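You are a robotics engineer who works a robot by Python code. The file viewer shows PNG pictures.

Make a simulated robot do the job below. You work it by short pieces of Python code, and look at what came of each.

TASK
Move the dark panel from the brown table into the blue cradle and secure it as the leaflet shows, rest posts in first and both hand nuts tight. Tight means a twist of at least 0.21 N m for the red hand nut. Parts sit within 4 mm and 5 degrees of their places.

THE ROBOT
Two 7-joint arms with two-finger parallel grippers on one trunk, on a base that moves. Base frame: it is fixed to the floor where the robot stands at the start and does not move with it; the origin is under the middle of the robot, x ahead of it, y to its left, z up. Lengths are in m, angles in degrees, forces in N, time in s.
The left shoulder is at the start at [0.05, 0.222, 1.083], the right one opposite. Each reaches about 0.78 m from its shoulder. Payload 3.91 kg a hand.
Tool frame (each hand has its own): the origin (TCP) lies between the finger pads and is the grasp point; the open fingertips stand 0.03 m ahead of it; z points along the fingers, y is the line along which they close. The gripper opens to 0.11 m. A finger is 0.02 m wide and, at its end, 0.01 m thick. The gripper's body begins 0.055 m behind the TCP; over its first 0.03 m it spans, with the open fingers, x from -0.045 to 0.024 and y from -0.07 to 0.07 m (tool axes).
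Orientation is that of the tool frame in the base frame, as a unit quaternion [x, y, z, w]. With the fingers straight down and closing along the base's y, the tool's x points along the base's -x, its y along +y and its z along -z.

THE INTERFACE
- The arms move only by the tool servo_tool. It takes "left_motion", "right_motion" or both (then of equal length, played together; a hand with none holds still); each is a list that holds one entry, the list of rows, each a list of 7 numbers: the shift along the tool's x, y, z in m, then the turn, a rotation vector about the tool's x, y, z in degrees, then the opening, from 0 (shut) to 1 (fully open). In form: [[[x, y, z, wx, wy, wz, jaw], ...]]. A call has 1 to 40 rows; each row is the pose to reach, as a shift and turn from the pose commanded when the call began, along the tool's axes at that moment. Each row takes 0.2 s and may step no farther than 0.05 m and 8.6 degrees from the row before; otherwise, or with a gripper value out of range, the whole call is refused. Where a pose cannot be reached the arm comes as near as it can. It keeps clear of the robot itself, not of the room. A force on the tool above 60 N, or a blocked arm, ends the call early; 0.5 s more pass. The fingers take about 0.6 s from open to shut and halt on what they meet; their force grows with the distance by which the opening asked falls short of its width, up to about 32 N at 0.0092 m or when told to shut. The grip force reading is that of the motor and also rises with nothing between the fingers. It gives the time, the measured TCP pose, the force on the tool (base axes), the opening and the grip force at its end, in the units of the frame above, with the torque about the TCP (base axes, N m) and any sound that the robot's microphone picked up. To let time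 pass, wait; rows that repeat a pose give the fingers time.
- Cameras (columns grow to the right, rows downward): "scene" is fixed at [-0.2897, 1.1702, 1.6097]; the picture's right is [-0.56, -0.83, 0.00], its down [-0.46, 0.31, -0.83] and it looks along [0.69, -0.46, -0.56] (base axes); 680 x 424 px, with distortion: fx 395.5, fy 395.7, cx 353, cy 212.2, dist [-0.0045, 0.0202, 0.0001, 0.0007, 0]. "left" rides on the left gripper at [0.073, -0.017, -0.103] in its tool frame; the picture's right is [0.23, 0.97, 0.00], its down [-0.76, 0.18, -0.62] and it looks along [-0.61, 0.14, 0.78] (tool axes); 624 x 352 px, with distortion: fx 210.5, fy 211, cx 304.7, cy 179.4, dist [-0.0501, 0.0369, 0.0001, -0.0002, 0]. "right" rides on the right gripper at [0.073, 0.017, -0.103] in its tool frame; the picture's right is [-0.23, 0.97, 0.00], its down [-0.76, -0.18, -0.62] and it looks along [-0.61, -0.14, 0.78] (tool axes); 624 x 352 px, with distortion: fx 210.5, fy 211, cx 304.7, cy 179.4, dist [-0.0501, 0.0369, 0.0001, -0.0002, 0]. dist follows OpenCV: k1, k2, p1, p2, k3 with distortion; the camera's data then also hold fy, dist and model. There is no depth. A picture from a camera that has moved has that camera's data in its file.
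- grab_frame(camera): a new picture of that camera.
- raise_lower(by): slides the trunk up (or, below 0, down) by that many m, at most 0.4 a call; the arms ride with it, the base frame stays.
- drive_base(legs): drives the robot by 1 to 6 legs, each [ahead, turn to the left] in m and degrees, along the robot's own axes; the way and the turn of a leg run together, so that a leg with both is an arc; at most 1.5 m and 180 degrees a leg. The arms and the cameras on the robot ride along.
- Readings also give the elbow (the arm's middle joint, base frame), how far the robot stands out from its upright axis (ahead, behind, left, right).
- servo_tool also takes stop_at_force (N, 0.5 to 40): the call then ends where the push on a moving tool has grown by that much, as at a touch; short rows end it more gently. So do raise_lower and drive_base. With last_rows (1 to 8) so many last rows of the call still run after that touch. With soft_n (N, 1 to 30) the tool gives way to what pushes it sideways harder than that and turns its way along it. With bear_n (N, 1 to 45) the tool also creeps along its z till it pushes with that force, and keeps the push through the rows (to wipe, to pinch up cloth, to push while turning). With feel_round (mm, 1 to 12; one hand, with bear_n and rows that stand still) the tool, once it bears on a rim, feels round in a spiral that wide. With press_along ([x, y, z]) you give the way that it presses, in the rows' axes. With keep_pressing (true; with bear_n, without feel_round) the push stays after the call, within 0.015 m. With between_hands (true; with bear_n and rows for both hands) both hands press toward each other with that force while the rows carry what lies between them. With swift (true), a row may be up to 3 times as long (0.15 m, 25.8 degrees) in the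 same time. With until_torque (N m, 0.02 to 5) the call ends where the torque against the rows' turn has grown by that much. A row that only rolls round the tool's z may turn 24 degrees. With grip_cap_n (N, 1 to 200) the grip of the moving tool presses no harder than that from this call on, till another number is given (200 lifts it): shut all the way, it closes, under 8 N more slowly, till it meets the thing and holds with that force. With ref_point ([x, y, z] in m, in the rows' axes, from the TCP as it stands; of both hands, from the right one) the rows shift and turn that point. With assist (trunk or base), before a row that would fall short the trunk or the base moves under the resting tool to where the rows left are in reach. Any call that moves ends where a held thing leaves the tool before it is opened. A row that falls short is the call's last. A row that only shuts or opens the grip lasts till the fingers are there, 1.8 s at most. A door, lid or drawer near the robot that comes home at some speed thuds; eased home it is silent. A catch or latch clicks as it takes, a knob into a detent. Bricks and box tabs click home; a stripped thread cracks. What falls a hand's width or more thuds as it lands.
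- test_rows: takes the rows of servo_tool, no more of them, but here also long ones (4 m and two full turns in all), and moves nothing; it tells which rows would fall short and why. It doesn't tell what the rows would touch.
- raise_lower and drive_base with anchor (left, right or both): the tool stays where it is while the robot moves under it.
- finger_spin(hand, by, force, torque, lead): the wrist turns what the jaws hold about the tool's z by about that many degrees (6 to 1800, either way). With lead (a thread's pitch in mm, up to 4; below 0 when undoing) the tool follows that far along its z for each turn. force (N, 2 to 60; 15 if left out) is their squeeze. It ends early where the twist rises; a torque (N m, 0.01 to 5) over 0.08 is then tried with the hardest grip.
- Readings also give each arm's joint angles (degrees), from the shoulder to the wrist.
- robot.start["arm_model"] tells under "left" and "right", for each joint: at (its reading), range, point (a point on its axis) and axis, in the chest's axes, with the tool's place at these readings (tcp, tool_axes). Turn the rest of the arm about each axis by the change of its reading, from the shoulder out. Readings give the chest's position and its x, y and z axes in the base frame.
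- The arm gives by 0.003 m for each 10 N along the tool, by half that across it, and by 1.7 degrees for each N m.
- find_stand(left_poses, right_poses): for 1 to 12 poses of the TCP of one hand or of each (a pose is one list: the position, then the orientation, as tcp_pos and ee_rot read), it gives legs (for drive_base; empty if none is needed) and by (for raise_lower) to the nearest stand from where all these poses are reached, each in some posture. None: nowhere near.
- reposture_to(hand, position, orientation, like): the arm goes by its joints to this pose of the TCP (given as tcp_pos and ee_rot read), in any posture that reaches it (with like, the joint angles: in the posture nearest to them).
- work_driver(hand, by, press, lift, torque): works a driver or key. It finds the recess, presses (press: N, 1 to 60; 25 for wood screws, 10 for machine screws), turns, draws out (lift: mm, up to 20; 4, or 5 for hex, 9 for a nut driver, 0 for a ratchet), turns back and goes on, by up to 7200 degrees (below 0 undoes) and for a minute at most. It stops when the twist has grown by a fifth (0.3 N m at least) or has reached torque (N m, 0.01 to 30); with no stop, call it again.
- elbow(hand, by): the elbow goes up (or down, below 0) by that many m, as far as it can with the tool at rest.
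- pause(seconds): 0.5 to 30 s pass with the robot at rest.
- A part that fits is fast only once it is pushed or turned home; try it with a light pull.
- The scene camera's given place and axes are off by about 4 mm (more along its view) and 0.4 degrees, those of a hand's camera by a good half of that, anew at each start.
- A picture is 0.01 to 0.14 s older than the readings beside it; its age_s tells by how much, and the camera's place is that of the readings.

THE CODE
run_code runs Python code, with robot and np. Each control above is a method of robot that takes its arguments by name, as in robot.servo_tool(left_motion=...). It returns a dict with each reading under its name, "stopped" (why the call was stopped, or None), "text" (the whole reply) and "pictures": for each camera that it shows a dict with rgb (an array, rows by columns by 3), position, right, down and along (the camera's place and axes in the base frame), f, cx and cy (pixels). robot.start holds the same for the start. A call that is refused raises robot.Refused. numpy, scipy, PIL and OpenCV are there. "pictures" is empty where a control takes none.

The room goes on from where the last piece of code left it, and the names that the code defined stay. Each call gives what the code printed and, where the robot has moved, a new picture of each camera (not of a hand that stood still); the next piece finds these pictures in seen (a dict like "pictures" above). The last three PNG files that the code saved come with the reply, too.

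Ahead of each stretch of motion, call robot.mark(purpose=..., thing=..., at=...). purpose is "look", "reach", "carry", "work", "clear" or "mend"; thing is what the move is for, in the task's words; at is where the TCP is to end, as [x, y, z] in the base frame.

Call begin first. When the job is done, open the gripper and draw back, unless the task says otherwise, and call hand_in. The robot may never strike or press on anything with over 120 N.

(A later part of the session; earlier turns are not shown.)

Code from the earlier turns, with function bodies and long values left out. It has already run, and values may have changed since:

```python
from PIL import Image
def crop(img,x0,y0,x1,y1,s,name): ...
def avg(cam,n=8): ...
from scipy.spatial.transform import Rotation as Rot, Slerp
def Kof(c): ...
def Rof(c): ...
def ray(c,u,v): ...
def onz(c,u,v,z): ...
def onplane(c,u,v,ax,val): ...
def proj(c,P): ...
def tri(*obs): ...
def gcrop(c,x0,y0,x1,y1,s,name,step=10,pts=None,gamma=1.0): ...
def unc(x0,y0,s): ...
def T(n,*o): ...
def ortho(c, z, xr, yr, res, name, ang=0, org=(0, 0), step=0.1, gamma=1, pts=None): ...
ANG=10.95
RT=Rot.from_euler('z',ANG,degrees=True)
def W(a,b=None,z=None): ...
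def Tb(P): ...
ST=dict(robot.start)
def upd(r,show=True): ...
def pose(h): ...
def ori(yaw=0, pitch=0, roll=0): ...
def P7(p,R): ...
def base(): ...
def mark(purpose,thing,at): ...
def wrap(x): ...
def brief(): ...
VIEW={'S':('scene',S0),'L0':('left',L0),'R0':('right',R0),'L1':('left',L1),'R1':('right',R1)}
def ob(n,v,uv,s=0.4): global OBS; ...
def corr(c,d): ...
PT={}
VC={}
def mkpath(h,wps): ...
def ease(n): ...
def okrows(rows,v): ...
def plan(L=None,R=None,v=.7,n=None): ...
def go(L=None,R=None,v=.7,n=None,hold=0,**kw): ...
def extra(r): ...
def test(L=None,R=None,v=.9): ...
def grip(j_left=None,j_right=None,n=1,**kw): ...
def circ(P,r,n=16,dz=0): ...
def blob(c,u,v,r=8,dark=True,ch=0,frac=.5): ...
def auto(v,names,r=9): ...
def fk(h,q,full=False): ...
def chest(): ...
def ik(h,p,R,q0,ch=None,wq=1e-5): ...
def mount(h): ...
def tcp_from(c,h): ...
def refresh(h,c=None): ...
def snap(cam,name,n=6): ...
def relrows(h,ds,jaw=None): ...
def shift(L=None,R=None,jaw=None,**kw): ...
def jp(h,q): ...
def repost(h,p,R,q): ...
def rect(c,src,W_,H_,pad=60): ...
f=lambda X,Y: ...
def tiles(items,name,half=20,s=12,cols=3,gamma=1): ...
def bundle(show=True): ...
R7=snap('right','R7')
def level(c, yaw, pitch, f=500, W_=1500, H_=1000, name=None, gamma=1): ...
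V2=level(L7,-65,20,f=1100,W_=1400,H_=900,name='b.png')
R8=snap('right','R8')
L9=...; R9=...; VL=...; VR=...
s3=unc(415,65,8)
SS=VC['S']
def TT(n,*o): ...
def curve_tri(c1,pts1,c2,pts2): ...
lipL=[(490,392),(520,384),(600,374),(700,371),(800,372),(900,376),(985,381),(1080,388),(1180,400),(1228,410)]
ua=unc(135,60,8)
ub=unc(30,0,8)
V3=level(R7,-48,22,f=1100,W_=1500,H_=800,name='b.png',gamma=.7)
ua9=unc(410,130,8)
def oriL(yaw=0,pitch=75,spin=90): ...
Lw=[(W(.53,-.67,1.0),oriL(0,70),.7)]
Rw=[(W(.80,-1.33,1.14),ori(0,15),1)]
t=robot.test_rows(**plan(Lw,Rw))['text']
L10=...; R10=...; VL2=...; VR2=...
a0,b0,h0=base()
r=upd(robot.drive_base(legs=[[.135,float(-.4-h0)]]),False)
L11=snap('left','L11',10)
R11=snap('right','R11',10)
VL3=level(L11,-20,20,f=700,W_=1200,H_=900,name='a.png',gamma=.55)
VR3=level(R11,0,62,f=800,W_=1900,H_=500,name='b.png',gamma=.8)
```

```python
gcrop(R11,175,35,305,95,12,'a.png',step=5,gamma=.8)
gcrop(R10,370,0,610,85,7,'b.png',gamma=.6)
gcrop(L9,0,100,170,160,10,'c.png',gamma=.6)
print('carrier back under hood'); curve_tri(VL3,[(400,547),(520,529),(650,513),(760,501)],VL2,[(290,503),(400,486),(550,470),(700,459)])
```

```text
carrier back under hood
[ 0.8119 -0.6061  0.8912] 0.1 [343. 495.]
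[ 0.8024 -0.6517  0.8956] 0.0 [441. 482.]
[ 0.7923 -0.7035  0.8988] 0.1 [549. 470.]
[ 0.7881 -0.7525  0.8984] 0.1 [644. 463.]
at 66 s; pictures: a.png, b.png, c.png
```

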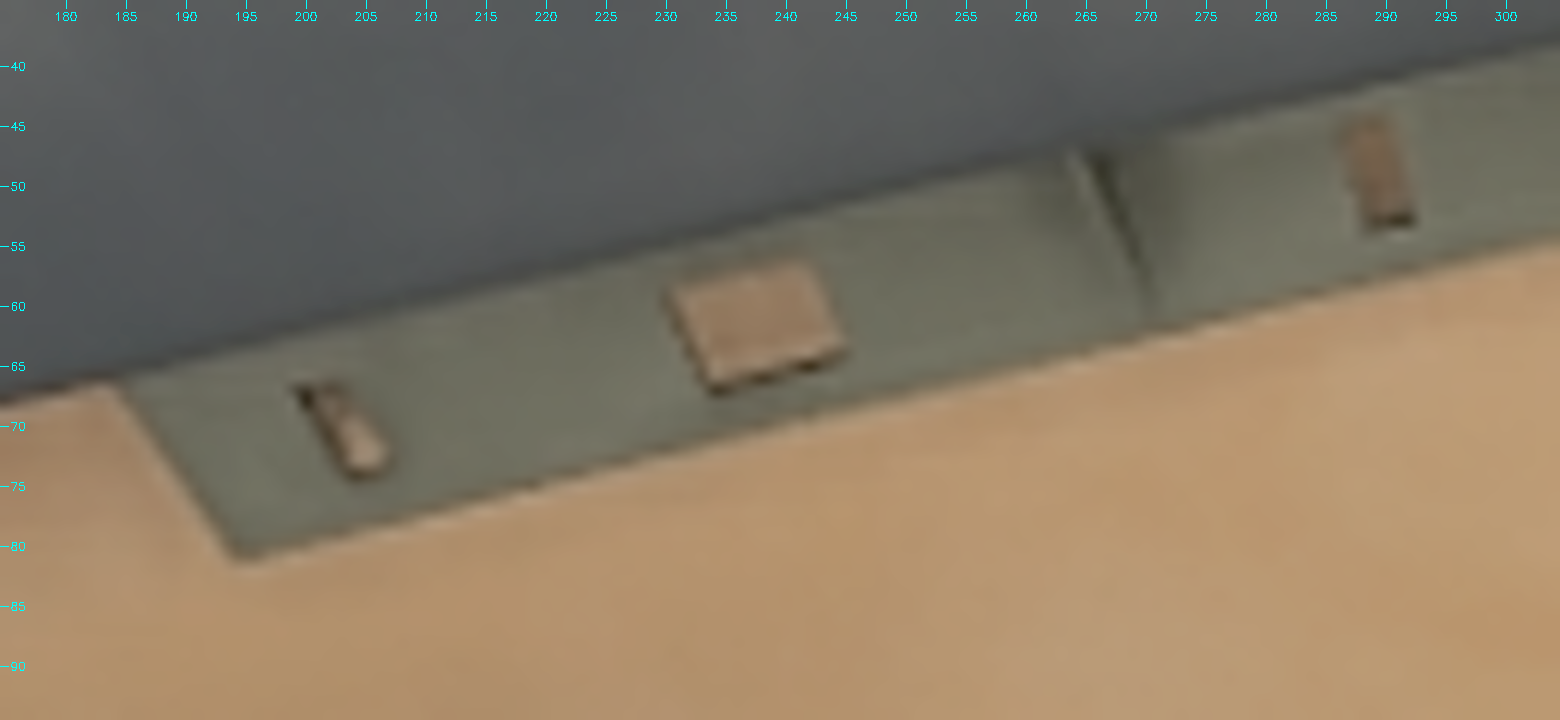

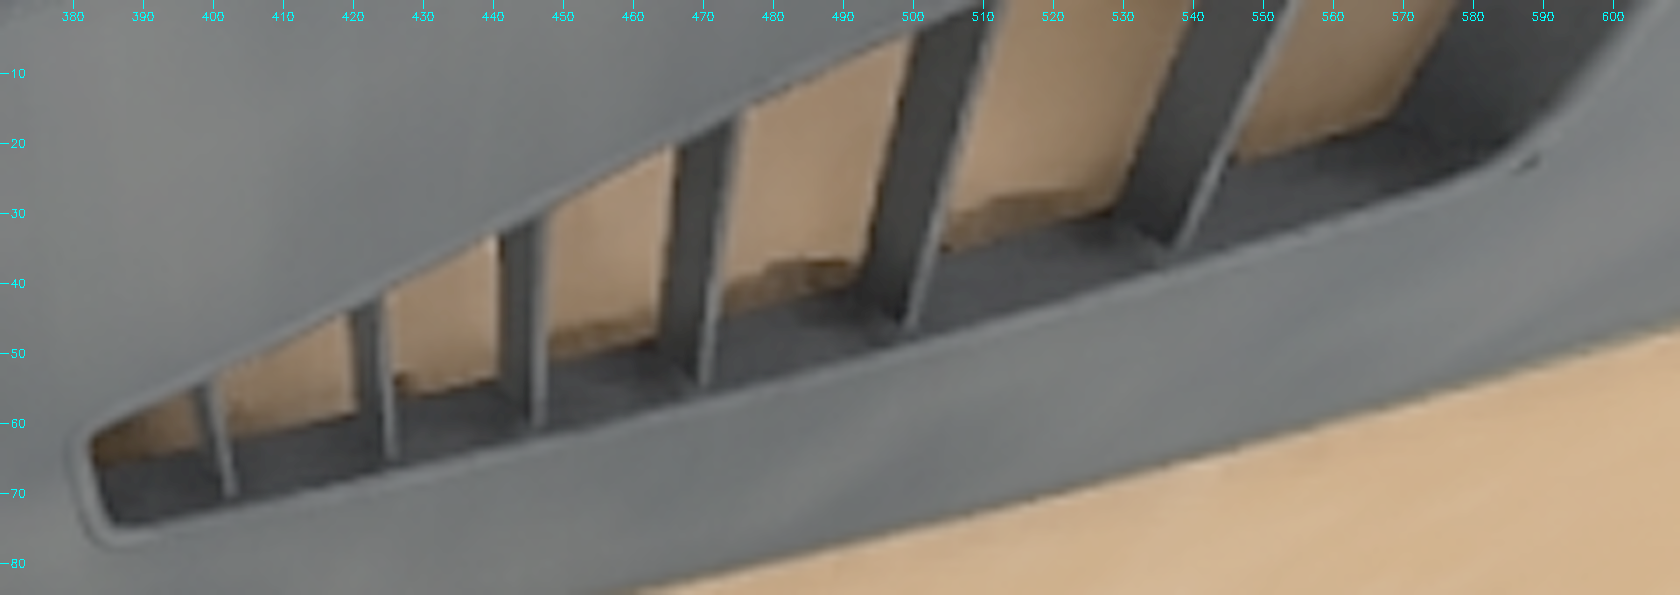

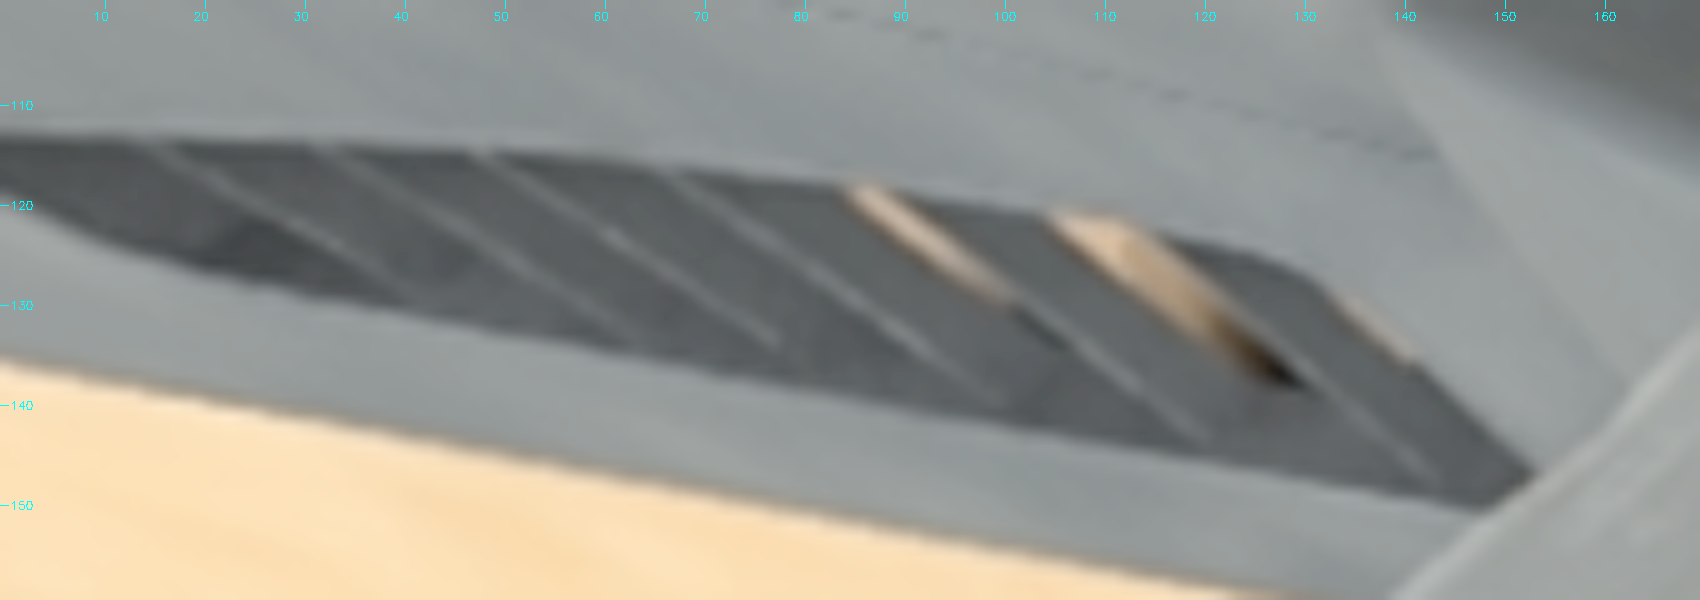

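```python
u11=unc(175,35,12); u10=unc(370,0,7); ul9=unc(0,100,10); ur9=unc(425,90,8)
ribs={1:((1178,250),(1435,478),(734,390)),2:((908,330),(1210,440),(547,428)),3:((702,387),(1005,402),(396,458)),4:((538,428),None,(268,484)),5:((392,459),None,None),6:((232,497),None,None)}
for k,(a,b,c_) in ribs.items():
    ob('Prib%d'%k,'R10',u10(*a),.5)
    if b: ob('Prib%d'%k,'L9',ul9(*b),.8)
    if c_: ob('Prib%d'%k,'R9',ur9(*c_),.5)
ob('Pflange','R11',u11(233,565)); ob('Pflange','R10',VR2['back'](1158,377)); ob('Pflange','R9',VR['back'](946,240),.8)
ob('Pskin','R11',VR3['back'](1651,387)); ob('Pskin','R10',VR2['back'](1365,403)); ob('Pskin','R9',ua(948,1071)); ob('Pskin','R8',ub(1310,599))
ob('Pcar','R9',ua(532,880)); ob('Pcar','R8',ub(622,392)); ob('Pcar','R10',VR2['back'](1647,589))
ob('Pclip','L9',VL['back'](1433,531),.7); ob('Pclip','R9',VR['back'](143,534),.7)
ob('Ptip','L9',VL['back'](285,560),.7); ob('Ptip','S',s3(420,770),.7)
ob('brown','L9',(514.5,49),.7); ob('brown','S',s3(622,922),.7)
bundle(('P','pin','stud','dow','tw','bR'))
zf=PT['Pflange'][2]; c=VC['R11']
for uv in[(665,285),(808,256),(852,354),(708,398)]: print('slot',Tb(onz(c,*u11(*uv),zf)))
print('flange edge',Tb(onz(c,*VR3['back'](400,324),zf)),Tb(onz(VC['R10'],*VR2['back'](130,374),zf)),Tb(onz(VC['L9'],*VL['back'](592,234),zf)))
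zr=PT['Prib2'][2]; c=VC['R10']
for k,uv in[(1,(1178,250)),(2,(908,330)),(3,(702,387)),(4,(538,428)),(5,(392,459)),(6,(232,497))]: print('rib far',k,Tb(onz(c,*u10(*uv),zr)))
for k,uv in[(2,(998,0)),(3,(738,112)),(4,(543,210)),(5,(378,292)),(6,(208,378)),(7,(88,440))]: print('rib near',k,Tb(onz(c,*u10(*uv),zr+.012)))
print('rib2 bottom far',Tb(onplane(dict(c,position=Tb(c['position']),right=Tb(c['right']),down=Tb(c['down']),along=Tb(c['along'])),*u10(858,290),1,Tb(PT['Prib2'])[1])))
```

```text
Pcar [ 0.8381 -1.754   0.8412] sd [2.5 2.9 2.9] {'R9': 0.1, 'R8': 0.2, 'R10': 0.1}
Pclip [ 0.6929 -1.011   0.8813] sd [1.4 1.7 1.7] {'L9': 0.3, 'R9': 0.3}
Pflange [ 1.0156 -1.5425  0.8006] sd [3.2 2.4 4.4] {'R11': 0.1, 'R10': 0.0, 'R9': 0.4}
Prib1 [ 0.9172 -0.9637  0.8598] sd [1.7 2.  2. ] {'R10': 0.1, 'L9': 0.3, 'R9': 0.1}
Prib2 [ 0.9172 -1.0131  0.8609] sd [1.7 1.9 1.9] {'R10': 0.0, 'L9': 0.2, 'R9': 0.1}
Prib3 [ 0.9171 -1.0556  0.8618] sd [1.7 1.8 1.9] {'R10': 0.1, 'L9': 0.4, 'R9': 0.2}
Prib4 [ 0.9135 -1.0954  0.8675] sd [4.  5.4 6.9] {'R10': 0.1, 'R9': 0.2}
Pskin [ 0.9706 -1.6591  0.8318] sd [2.3 2.2 2.7] {'R11': 0.1, 'R10': 0.2, 'R9': 0.1, 'R8': 0.1}
Ptip [ 0.7009 -0.2837  0.8093] sd [2.  2.8 2.9] {'L9': 0.0, 'S': 0.1}
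bR1 [1.0414 0.2688 0.8451] sd [2.3 1.8 1.8] {'R4': 0.2, 'S': 0.3, 'L9': 0.3}
bR2 [1.0412 0.2259 0.8445] sd [3.  1.8 2.2] {'R4': 0.1, 'S': 0.2}
dowRbase [ 0.8544 -0.1688  0.901 ] sd [1.5 1.8 1.5] {'R4': 0.2, 'S': 0.6, 'L9': 0.2}
pinLbase [1.0666 1.0975 0.8427] sd [3.6 3.  3.1] {'L6': 0.3, 'S': 0.5}
pinLtip [1.064  1.0968 0.8617] sd [3.  2.5 2.5] {'L6': 0.3, 'S': 0.5}
pinRbase [1.0572 0.2484 0.8453] sd [2.7 2.2 2.2] {'R4': 0.3, 'S': 0.0, 'L9': 0.4}
pinRtip [1.0589 0.2474 0.8619] sd [3.7 2.  2.4] {'R4': 0.1, 'S': 0.3}
studRbase [ 0.8556 -0.1392  0.9002] sd [1.5 1.8 1.5] {'R4': 0.1, 'S': 0.3, 'L9': 0.0}
studRtop [ 0.8633 -0.149   0.9237] sd [20.1 15.7 10.7] {'R4': 0.0, 'S': 0.1}
twR [ 0.836  -0.1243  0.8986] sd [1.5 1.8 1.4] {'R4': 0.1, 'S': 0.2, 'L9': 0.3}
scene [ 0.3 -2.1  5.8] [-0.21  0.26  0.11]
left [1.  0.6 3.5] [ 0.07 -0.06  0.16]
right [-1.3 -0.4 -1. ] [-0.06  0.16 -0.13]
slot [ 0.9912 -1.4523  0.8006]
slot [ 0.9923 -1.4291  0.8006]
slot [ 1.0075 -1.4286  0.8006]
slot [ 1.0086 -1.4537  0.8006]
flange edge [ 1.0178 -0.9944  0.8006] [ 1.0178 -0.7718  0.8006] [ 1.0189 -0.4416  0.8006]
rib far 1 [ 0.9167 -0.9647  0.8609]
rib far 2 [ 0.9172 -1.0132  0.8609]
rib far 3 [ 0.9177 -1.055   0.8609]
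rib far 4 [ 0.9176 -1.0911  0.8609]
rib far 5 [ 0.9164 -1.125   0.8609]
rib far 6 [ 0.9165 -1.1632  0.8609]
rib near 2 [ 0.8505 -1.0405  0.8729]
rib near 3 [ 0.855  -1.0799  0.8729]
rib near 4 [ 0.8626 -1.1126  0.8729]
rib near 5 [ 0.8701 -1.1433  0.8729]
rib near 6 [ 0.8794 -1.1778  0.8729]
rib near 7 [ 0.8869 -1.2039  0.8729]
rib2 bottom far [ 0.7069 -1.1687  0.8407]
at 66 s; pictures: none, as the robot has not moved
```

```python
for k in('L9','L10','L11','R9','R10','R11'): globals()[k]=VC[k]
VL=level(L9,0,58,f=700,W_=1600,H_=800); VL2=level(L10,-20,20,f=800,W_=1200,H_=1000); VL3=level(L11,-20,20,f=700,W_=1200,H_=900)
print('arch L10/L9'); curve_tri(VL2,[(520,712),(600,694),(690,672)],VL,[(750,632),(800,626),(900,625),(1005,633)])
print('arch L11/L9'); curve_tri(VL3,[(900,888),(980,862)],VL,[(750,632),(800,626),(900,625),(1005,633)])
print('ridge low'); curve_tri(VL3,[(650,820),(750,787),(850,760)],VL,[(740,570),(800,567),(900,567),(1000,570)])
print('ridge high'); curve_tri(VL3,[(600,808),(750,767),(850,742)],VL,[(740,556),(800,554),(900,556),(1000,558)])
print('ridge low L10'); curve_tri(VL2,[(470,652),(540,634)],VL,[(740,570),(800,567),(900,567),(1000,570)])
print('ridge high L10'); curve_tri(VL2,[(470,638),(540,623)],VL,[(740,556),(800,554),(900,556),(1000,558)])
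print('rib3'); curve_tri(R10,[u10(*p) for p in[(733,150),(720,250),(706,360)]],L9,[ul9(660,170),ul9(1005,402)])
print('rib4'); curve_tri(R10,[u10(*p) for p in[(543,230),(540,320),(538,410)]],L9,[ul9(475,150),ul9(830,378)])
print('rib5'); curve_tri(R10,[u10(*p) for p in[(380,310),(391,445)]],L9,[ul9(310,143),ul9(660,352)])
print('vent near edge'); curve_tri(R10,[u10(*p) for p in[(915,25),(745,105),(545,205),(385,285),(210,372)]],L9,[ul9(*p) for p in[(0,133),(300,140),(600,158),(850,180),(1100,210)]])
for v in('L9','L10'):
    c=VIEW[v][1]; p,R=tcp_from(c,'left')
    for uv in[(122,182),(55,245),(474,236),(521,296)]:
        o,d=ray(VC[v],*uv); o=R.inv().apply(o-p); d=R.inv().apply(d); print(v,uv,o+d*(.024-o[0])/d[0])
VL4=level(L11,-15,45,f=700,W_=1100,H_=800,name='a.png')
```

```text
arch L10/L9
[ 0.6408 -0.6484  0.8707] 0.0 [823. 626.]
[ 0.6411 -0.6755  0.8711] 0.1 [872. 625.]
[ 0.6393 -0.707   0.8736] 0.1 [928. 627.]
arch L11/L9
[ 0.6397 -0.6978  0.8754] 0.1 [912. 626.]
[ 0.6377 -0.7185  0.8769] 0.0 [950. 629.]
ridge low
[ 0.6719 -0.6511  0.8796] 0.1 [827. 567.]
[ 0.6718 -0.6787  0.8801] 0.1 [876. 567.]
[ 0.6716 -0.7091  0.879 ] 0.1 [928. 568.]
ridge high
[ 0.6798 -0.6412  0.879 ] 0.1 [810. 554.]
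[ 0.6793 -0.6835  0.878 ] 0.1 [883. 556.]
[ 0.6792 -0.7155  0.8765] 0.1 [937. 557.]
ridge low L10
[ 0.6731 -0.6393  0.8762] 0.1 [807. 567.]
[ 0.6722 -0.6643  0.8789] 0.1 [851. 567.]
ridge high L10
[ 0.6804 -0.6407  0.8775] 0.1 [809. 554.]
[ 0.6792 -0.6663  0.8793] 0.1 [854. 555.]
rib3
[ 0.8606 -1.0794  0.8752] 0.0 [ 68. 118.]
[ 0.8823 -1.0701  0.87  ] 0.0 [ 82. 127.]
[ 0.9101 -1.0582  0.8629] 0.0 [ 97. 138.]
rib4
[ 0.8659 -1.1121  0.8742] 0.0 [ 50. 116.]
[ 0.8872 -1.1037  0.8692] 0.0 [ 64. 126.]
[ 0.9116 -1.094   0.8633] 0.0 [ 79. 135.]
rib5
[ 0.8742 -1.1418  0.8726] 0.0 [ 34. 116.]
[ 0.9111 -1.1276  0.8637] 0.0 [ 60. 131.]
vent near edge
[ 0.8411 -1.0694  0.8945] 0.5 [ 60. 115.]
[ 0.8513 -1.0844  0.8813] 0.8 [ 60. 115.]
[ 0.8669 -1.1062  0.8624] 0.3 [ 60. 115.]
[ 0.898  -1.1127  0.8133] 0.0 [ 84. 117.]
[ 0.9389 -1.1311  0.7542] 0.0 [102. 120.]
L9 (122, 182) [ 0.024  -0.0566 -0.0563]
L9 (55, 245) [ 0.024  -0.0557 -0.0758]
L9 (474, 236) [ 0.024   0.0571 -0.0555]
L9 (521, 296) [ 0.024   0.0568 -0.0751]
L10 (122, 182) [ 0.024  -0.0566 -0.0562]
L10 (55, 245) [ 0.024  -0.0557 -0.0757]
L10 (474, 236) [ 0.024   0.0575 -0.0554]
L10 (521, 296) [ 0.024   0.0571 -0.075 ]
at 66 s; pictures: a.png
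```

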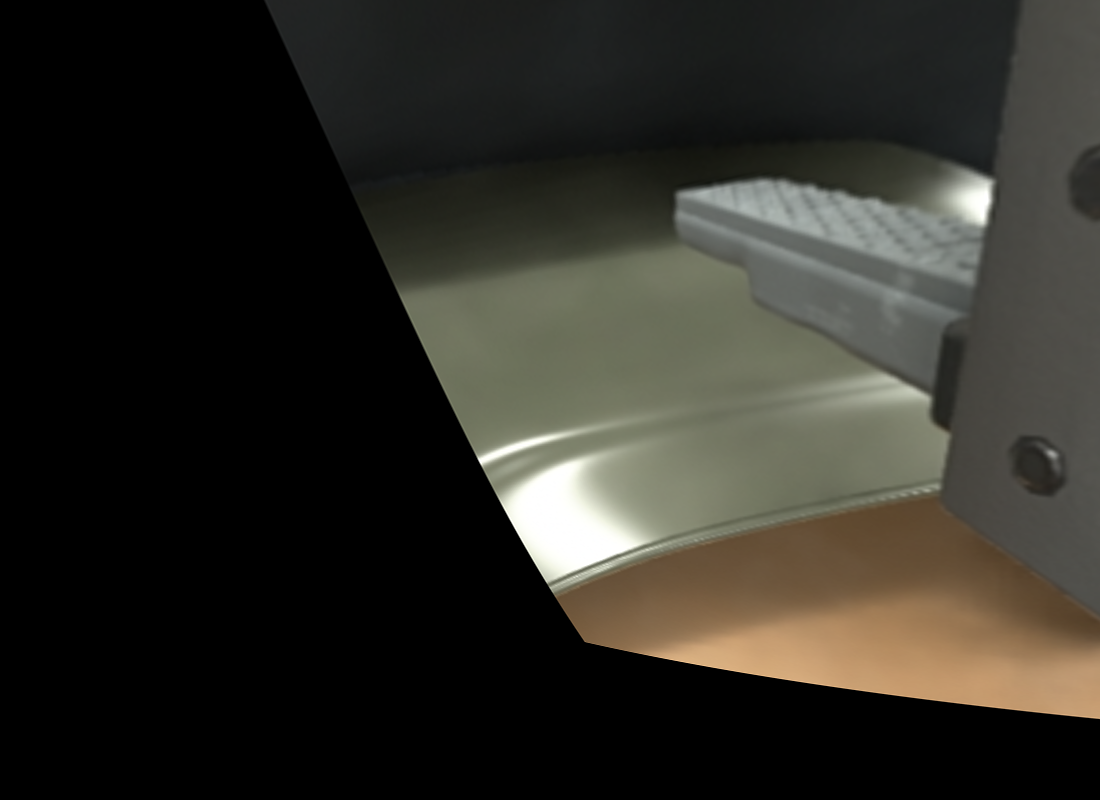

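```python
GL=np.array([.668,-.70,.876]); GR=np.array([.887,-1.1205,.871])
OL=oriL(0,93); OR=ori(22,6)
Lw=[(W(.592,GL[1],GL[2]+.155),OL,.45)];Rw=[(W(GR[0]-.005,GR[1]-.002,.925+.155),OR,.44)]
c,Rc=chest()
for h,p,R in(('left',W(GL),OL),('right',W(GR),OR)):
    q,e=ik(h,p,R,ST[h+'_joint angles'],(c-[0,0,.155],Rc)); print(h,q.round(0),e,Tb(c-[0,0,.155]+Rc.apply(fk(h,q,True)[2][3])))
t=robot.test_rows(**plan(Lw,Rw))['text'];print(t)
if 'every row' in t:
    mark('reach','dark panel',W(GR))
    r=go(Lw,Rw)
    print(Tb(ST['left_elbow']),Tb(ST['right_elbow']))
    R12=snap('right','R12'); L12=snap('left','L12')
    gcrop(R12,180,0,480,140,5,'a.png',gamma=.7,pts=proj(R12,[PT['Prib%d'%k] for k in(1,2,3)]+[W(.9116,-1.094,.8633),W(.9111,-1.1276,.8637),W(.8659,-1.1121,.8742),W(.8742,-1.1418,.8726)]))
```

```text
left [  74.   87. -134.  135.  -68.  -73.   40.] 7.969850212400279e-07 [ 0.3782 -0.5016  1.0503]
right [  89.   16.  -90.   58.  -93.   83. -160.] 3.2225034838823867e-07 [ 0.6409 -1.3054  1.0653]
every row is in reach
>> left joints allow a turn about the tool's z of: [210.0, -130.0]
>> right joints allow a turn about the tool's z of: [330.0, -10.0]
left T [ 0.592  -0.6998  1.0331] yaw,pitch,roll [ 84.5 174.5  87. ] F [ 0.5 -0.2  0.8] M [-0.01  0.    0.01] w 0.0504 g 0.0 q [59.6, 95.4, -134.2, 141.1, -83.1, -78.9, 41.9]
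right T [ 0.8808 -1.1218  1.0809] yaw,pitch,roll [21.9  6.2  0.2] F [-0.2  0.2  0. ] M [-0.02 -0.01  0.  ] w 0.0479 g 0.1 q [93.6, 16.6, -87.8, 59.8, -90.7, 88.8, -159.0]
base [ 0.3009 -1.0218 -0.3177] odo [0.489, -0.9496, 10.4] chest z 1.225 clock 68.1 stopped None out [0.623, 0.293, 0.585, 0.352]
[ 0.3317 -0.5016  1.2234] [ 0.6379 -1.3111  1.2456]
at 68 s; pictures: scene, right, left, a.png
```

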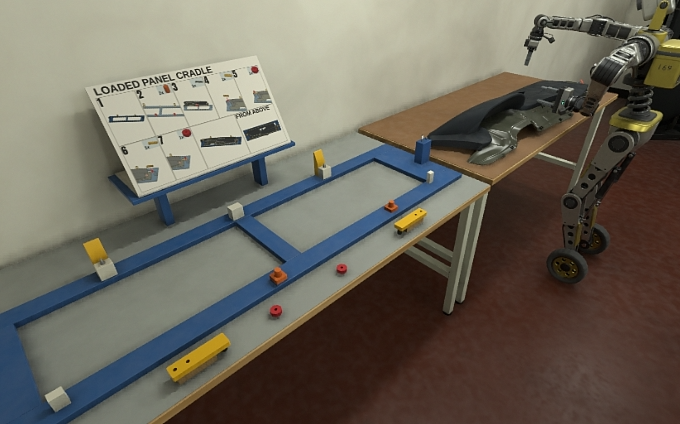

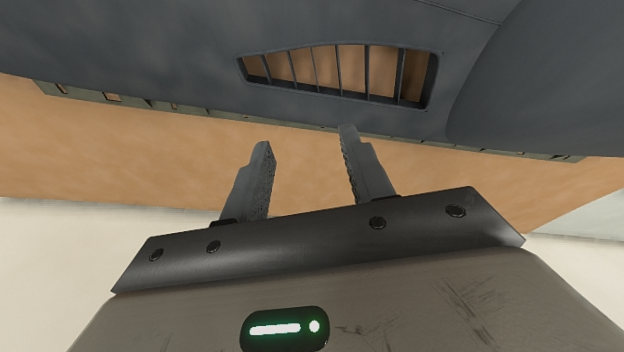

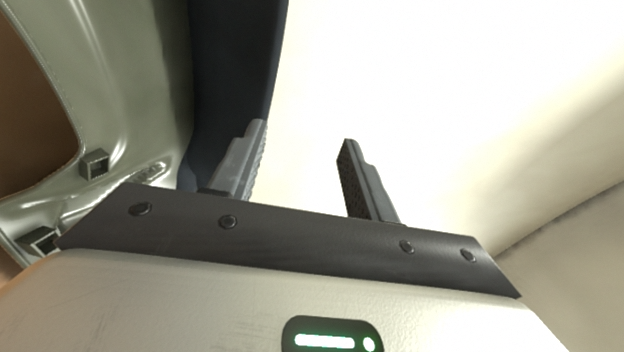

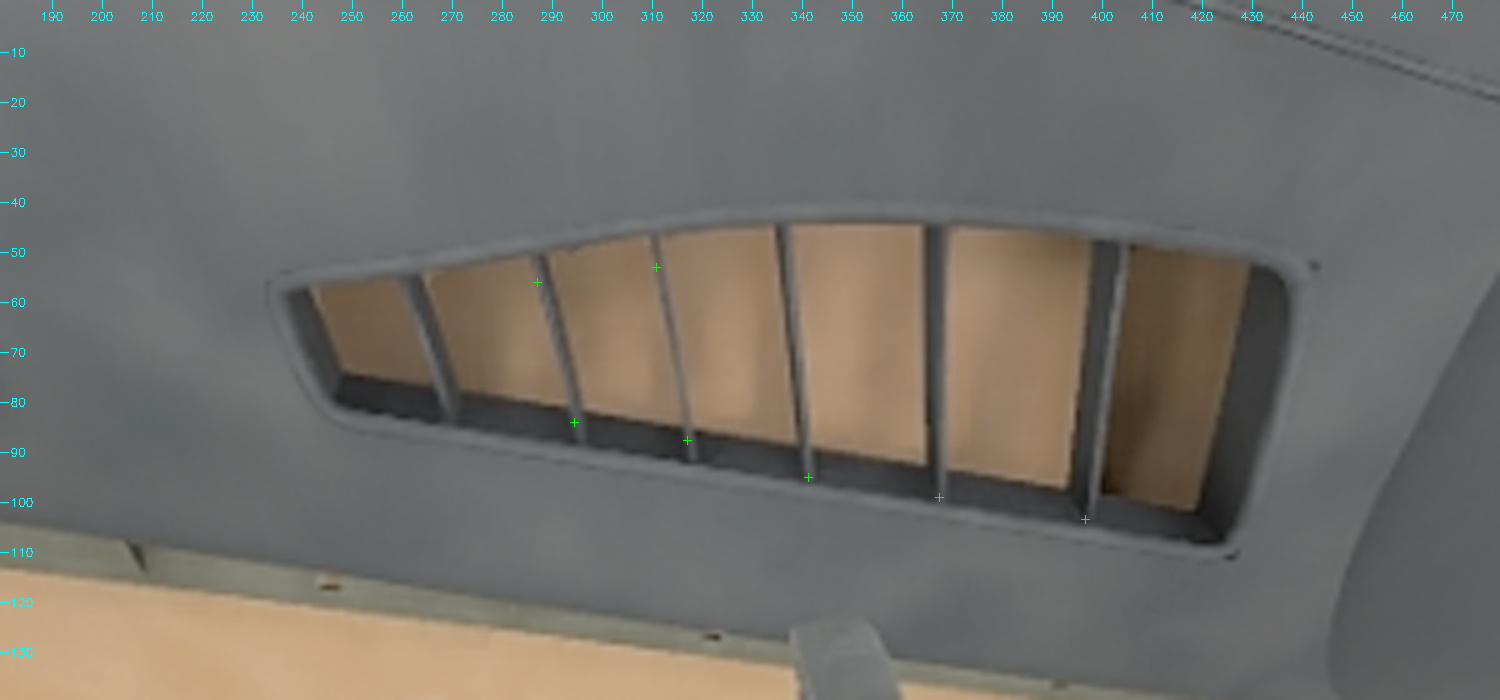

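```python
a=ortho(R12,.804,(.96,1.05),(-1.0,-.40),.0004,None,ang=ANG,step=.02,gamma=.7)
b=ortho(R12,.804,(.96,1.05),(-1.6,-1.0),.0004,None,ang=ANG,step=.02,gamma=.7)
c_=ortho(R11,.804,(.96,1.05),(-1.6,-1.0),.0004,None,ang=ANG,step=.02,gamma=.7)
Image.fromarray(np.vstack([a[:,:1500],b[:,:1500],c_[:,:1500]])).save('a.png')
r=upd(robot.raise_lower(by=-.155),False); extra(r); brief()
R13=snap('right','R13'); L13=snap('left','L13')
def fingers(p,R,w,z=.03,t=.01):
    return np.array([p+R.apply([x,s*y,z]) for s in(-1,1) for x in(-.01,.01) for y in(w/2,w/2+t)])
ortho(R13,.870,(.83,.95),(-1.22,-1.02),.0002,'b.png',ang=ANG,step=.02,gamma=.7,pts=Tb(fingers(W(GR),OR,.048,0)))
gcrop(L13,150,0,450,230,4,'c.png',pts=proj(L13,[W(.64,b,.874) for b in(-.66,-.68,-.70,-.72)]))
```

```text
left T [ 0.5928 -0.7001  0.8791] yaw,pitch,roll [ 84.5 174.5  87. ] F [ 0.1 -0.2 -0.7] M [-0.05  0.02  0.04] w 0.0504 g 0.1 q [53.0, 95.4, -127.6, 141.7, -82.7, -79.2, 41.8]
right T [ 0.8826 -1.122   0.9267] yaw,pitch,roll [22.   6.2  0.1] F [-0.1  0.2 -0.2] M [0.   0.02 0.  ] w 0.0479 g 0.1 q [94.2, 16.7, -88.3, 59.8, -90.1, 88.7, -159.1]
base [ 0.301  -1.0213 -0.3177] odo [0.489, -0.9495, 10.4] chest z 1.07 clock 70.5 stopped None out [0.623, 0.293, 0.585, 0.352]
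at 70 s; pictures: scene, right, left, a.png, b.png, c.png
```

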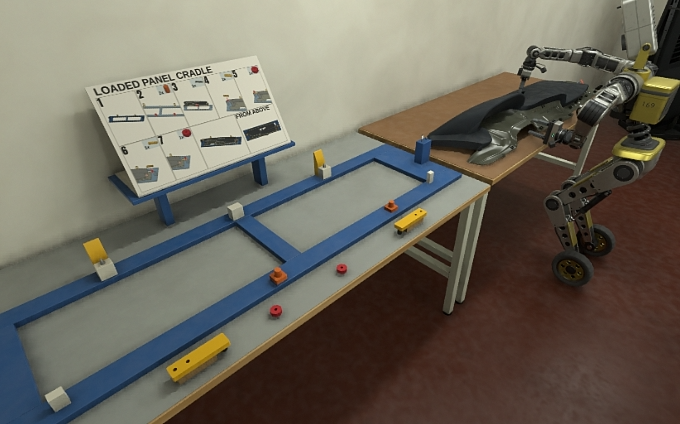

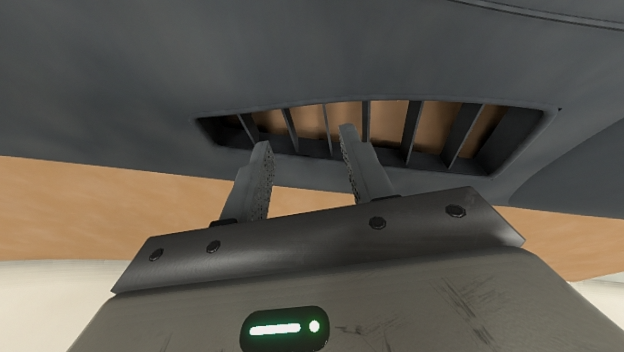

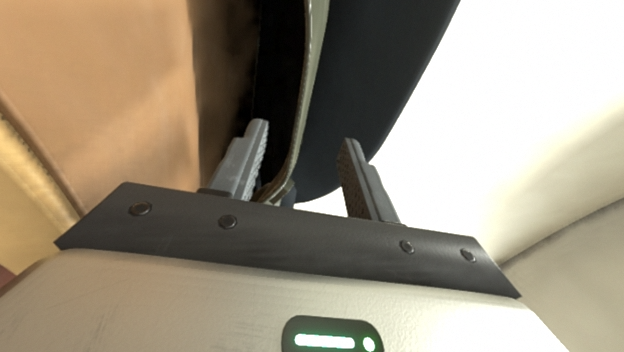

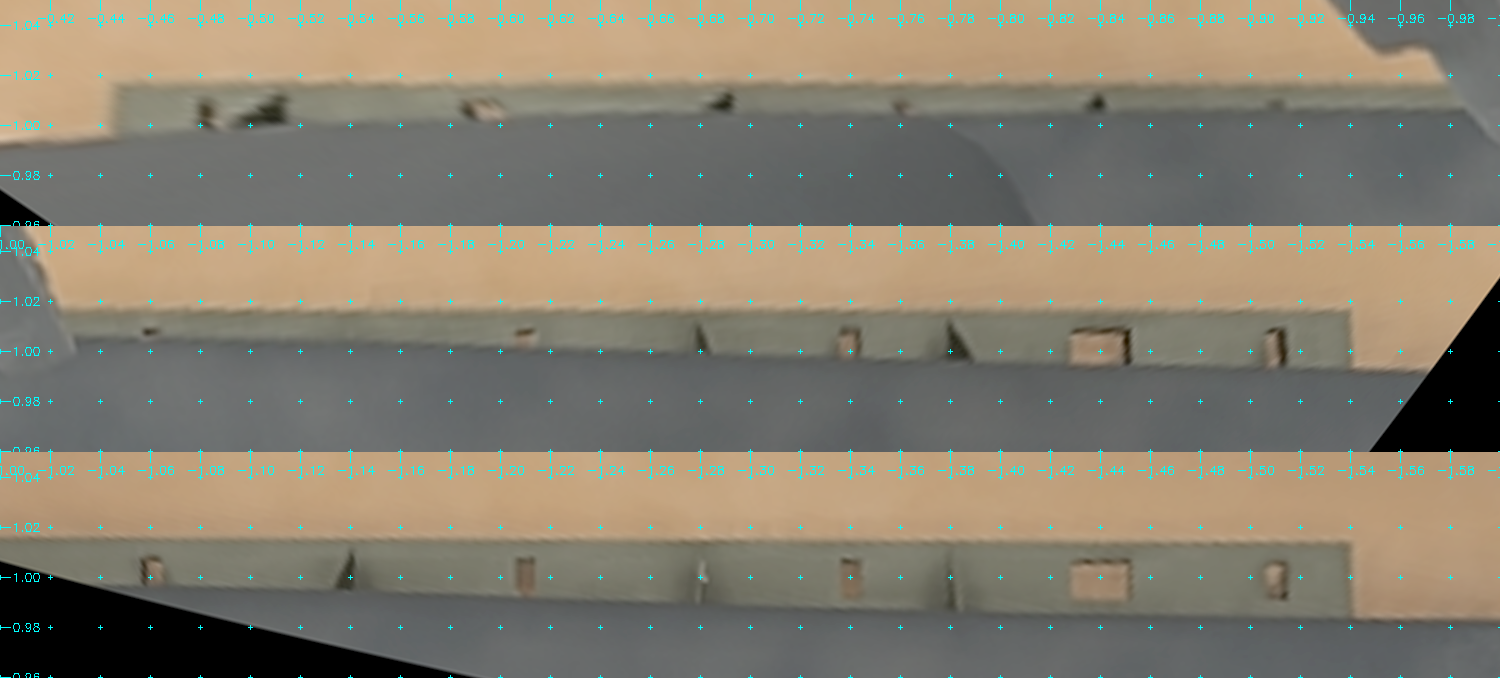

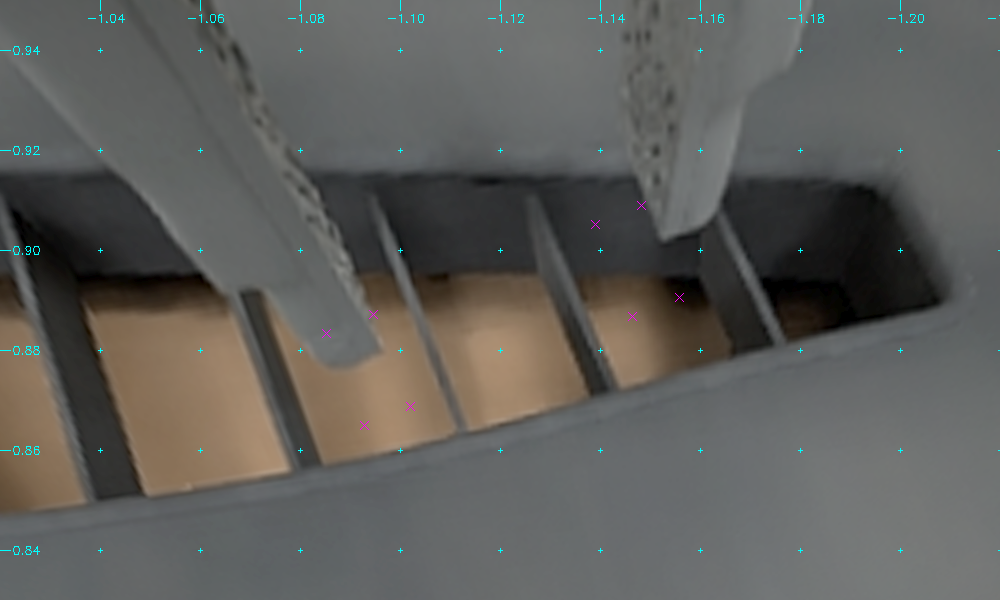

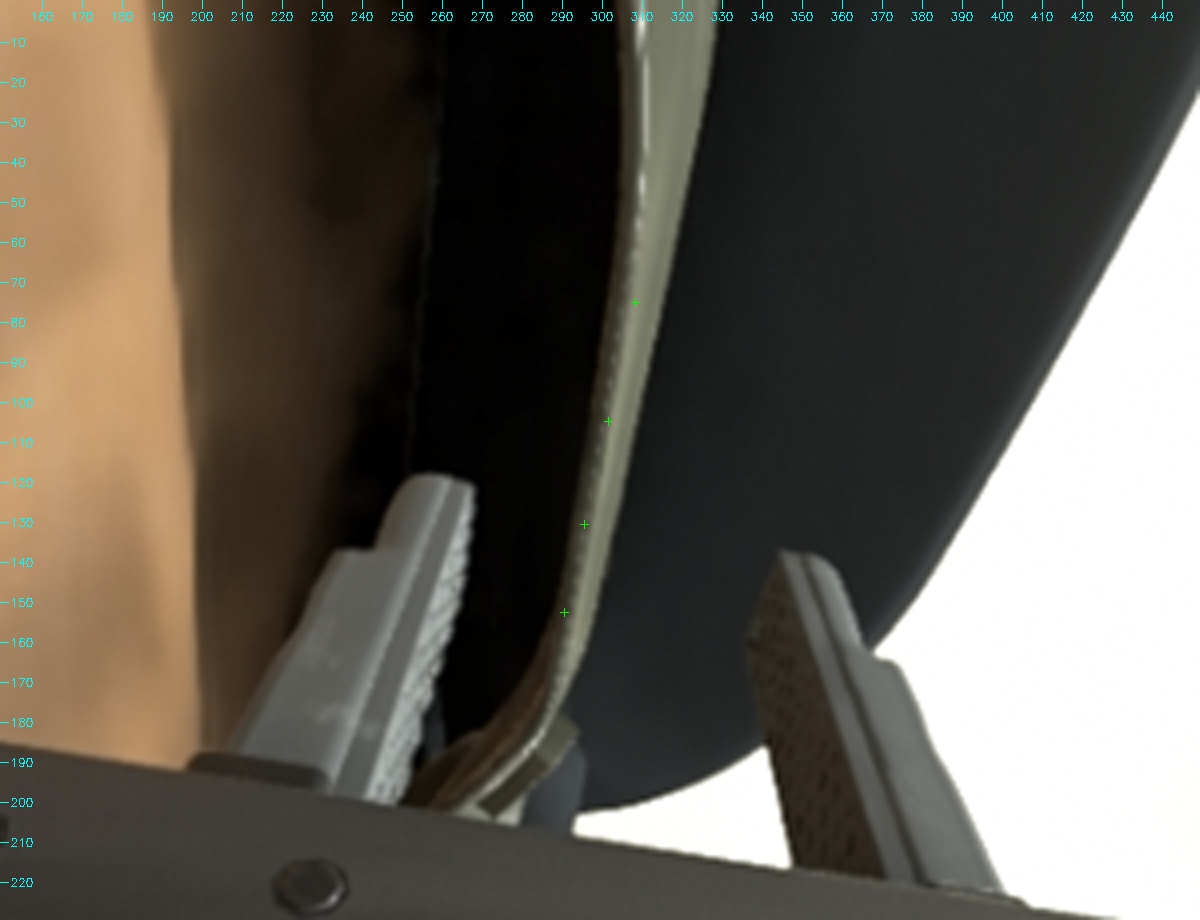

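```python
GR=np.array([.8875,-1.120,.872])
mark('reach','dark panel',W(GL))
r=go([(W(GL),OL,.45)],[(W(GR),OR,.44)],v=.3,stop_at_force=8)
```

```text
>> left joints allow a turn about the tool's z of: [210.0, -130.0]
>> right joints allow a turn about the tool's z of: [330.0, -10.0]
left T [ 0.6679 -0.698   0.8758] yaw,pitch,roll [  91.7 -178.1   86.8] F [ 0.6 -0.2  0.6] M [0.04 0.03 0.04] w 0.0504 g 0.0 q [59.2, 88.6, -118.2, 135.2, -68.4, -71.8, 40.0]
right T [ 0.8859 -1.1177  0.8708] yaw,pitch,roll [21.9  6.1  0.1] F [-0.1  0.6  0.5] M [-0.01  0.01 -0.02] w 0.0479 g 0.0 q [89.1, 15.6, -90.2, 58.3, -92.6, 83.4, -159.4]
base [ 0.301  -1.0214 -0.3177] odo [0.489, -0.9496, 10.4] chest z 1.07 clock 74.0 stopped None out [0.627, 0.293, 0.582, 0.345]
at 74 s; pictures: scene, right, left
```

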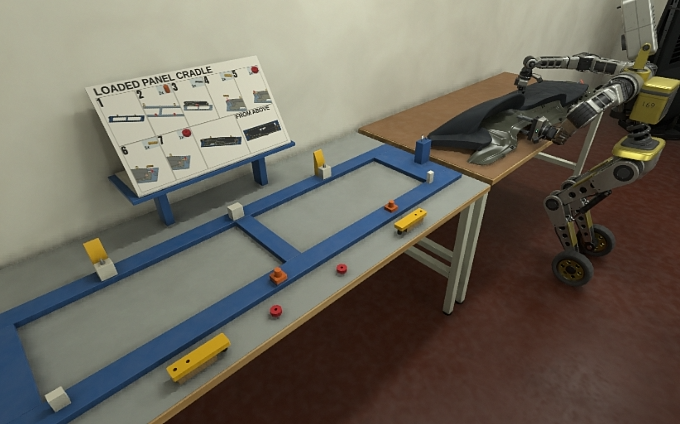

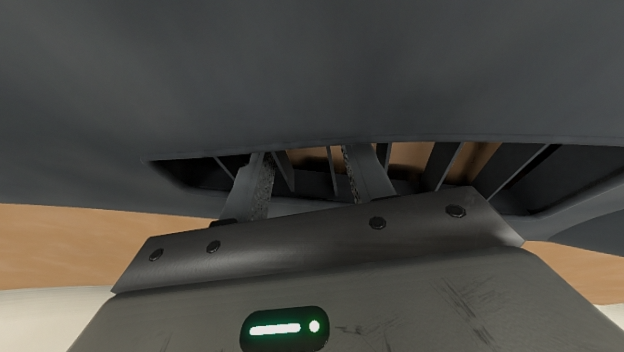

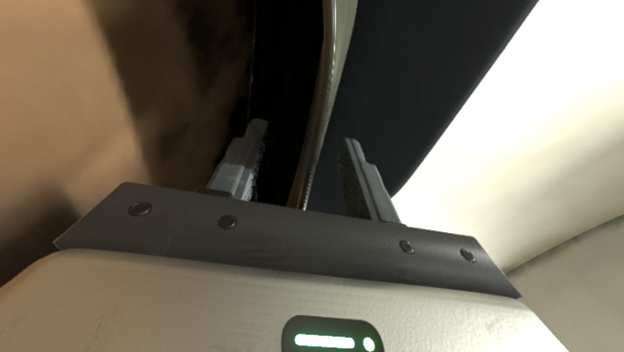

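```python
def brief():
    for h in('left','right'):
        p,R=pose(h); Rt=(RT.inv()*R).as_matrix()
        print(h,'T',Tb(p),'z',Rt[:,2].round(3),'y',Rt[:,1].round(3),'F',Tb(ST[h+'_contact_force']).round(1),'M',Tb(ST[h+'_wrist_torque']).round(2),'w',ST[h+'_gripper_width'],'g',ST[h+'_grip_force'],'q',np.round(ST[h+'_joint angles']))
    print('base',np.round(base(),4),'chest z',ST['chest position'][2],'clock',ST['clock'],'out',ST['stands out'])
PRE={h:pose(h) for h in('left','right')}
R14=snap('right','R14',10); L14=snap('left','L14',10); S4=avg('scene',16)
PRE2={h:pose(h) for h in('left','right')}
print([Tb(PRE2[h][0]) for h in PRE2])
r=grip(0,0)
```

```text
[array([ 0.6675, -0.6982,  0.876 ]), array([ 0.8862, -1.1187,  0.8713])]
>> left joints allow a turn about the tool's z of: [210.0, -130.0]
>> right joints allow a turn about the tool's z of: [330.0, -10.0]
left T [ 0.6681 -0.6984  0.8795] z [0.996 0.    0.093] y [-0.093  0.013  0.996] F [-1.7  0.7  2.1] M [-0.45 -1.57 -0.02] w 0.0113 g 32.0 q [  59.   88. -118.  134.  -70.  -74.   42.]
right T [ 0.8859 -1.1177  0.8707] z [ 0.096  0.045 -0.994] y [-0.373  0.928  0.006] F [ 1.3  0.2 -0.3] M [ 0.05  0.08 -0.09] w 0.0333 g 31.9 q [  89.   16.  -90.   58.  -93.   83. -159.]
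base [ 0.3008 -1.0212 -0.3177] chest z 1.07 clock 74.5 out [0.628, 0.293, 0.582, 0.346]
at 75 s; pictures: scene, right, left
```

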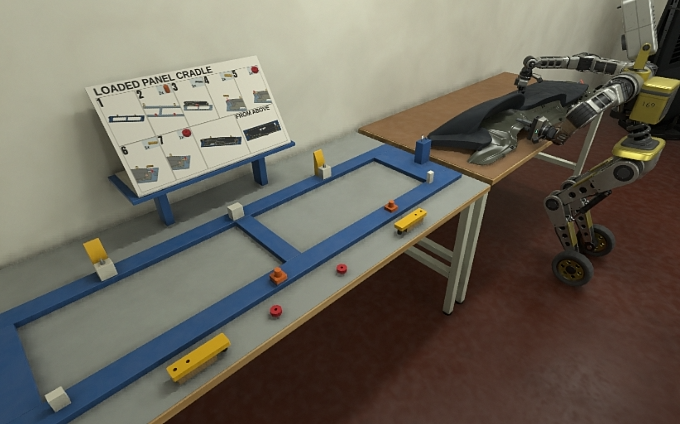

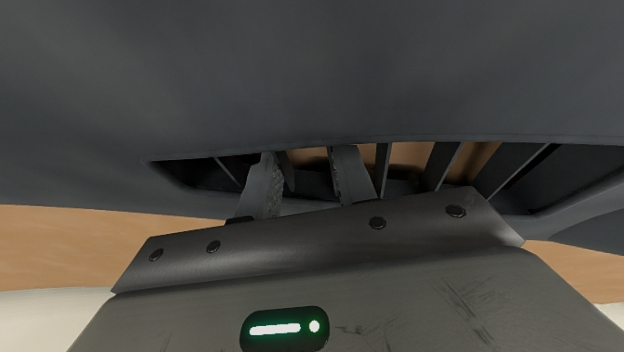

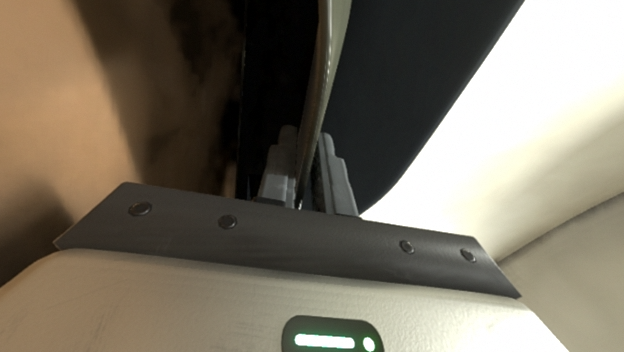

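```python
R15=snap('right','R15'); L15=snap('left','L15')
mark('carry','dark panel',W(GR+[.058,1.688,.043]))
r=upd(robot.raise_lower(by=.03),False); extra(r); brief()
def load():
    F=np.zeros(3);M=np.zeros(3)
    for h in('left','right'):
        f=Tb(ST[h+'_contact_force']);F+=f;M+=Tb(ST[h+'_wrist_torque'])+np.cross(Tb(pose(h)[0])-Tb(pose('right')[0]),f)
    print('total F',F.round(1),'centre of load from right TCP',np.round([-M[1]/F[2],M[0]/F[2]],3))
load()
S5=avg('scene',8)
gcrop(S5,415,65,625,195,8,'a.png',gamma=.6)
```

```text
left T [ 0.6689 -0.6986  0.9055] z [0.997 0.011 0.078] y [-0.078  0.016  0.997] F [ 0.2  1.7 -9.1] M [-0.75 -1.26  0.17] w 0.0102 g 32.1 q [  63.   87. -122.  135.  -69.  -75.   41.]
right T [ 0.8871 -1.1195  0.8986] z [ 0.086  0.04  -0.995] y [-0.372  0.928  0.005] F [  0.4  -0.8 -21.9] M [ 0.08  0.33 -0.1 ] w 0.0328 g 31.9 q [  89.   15.  -90.   58.  -93.   84. -160.]
base [ 0.3033 -1.0208 -0.3177] chest z 1.1006 clock 75.6 out [0.63, 0.293, 0.582, 0.344]
total F [  0.6   0.9 -31. ] centre of load from right TCP [-0.094  0.146]
at 76 s; pictures: scene, right, left, a.png
```

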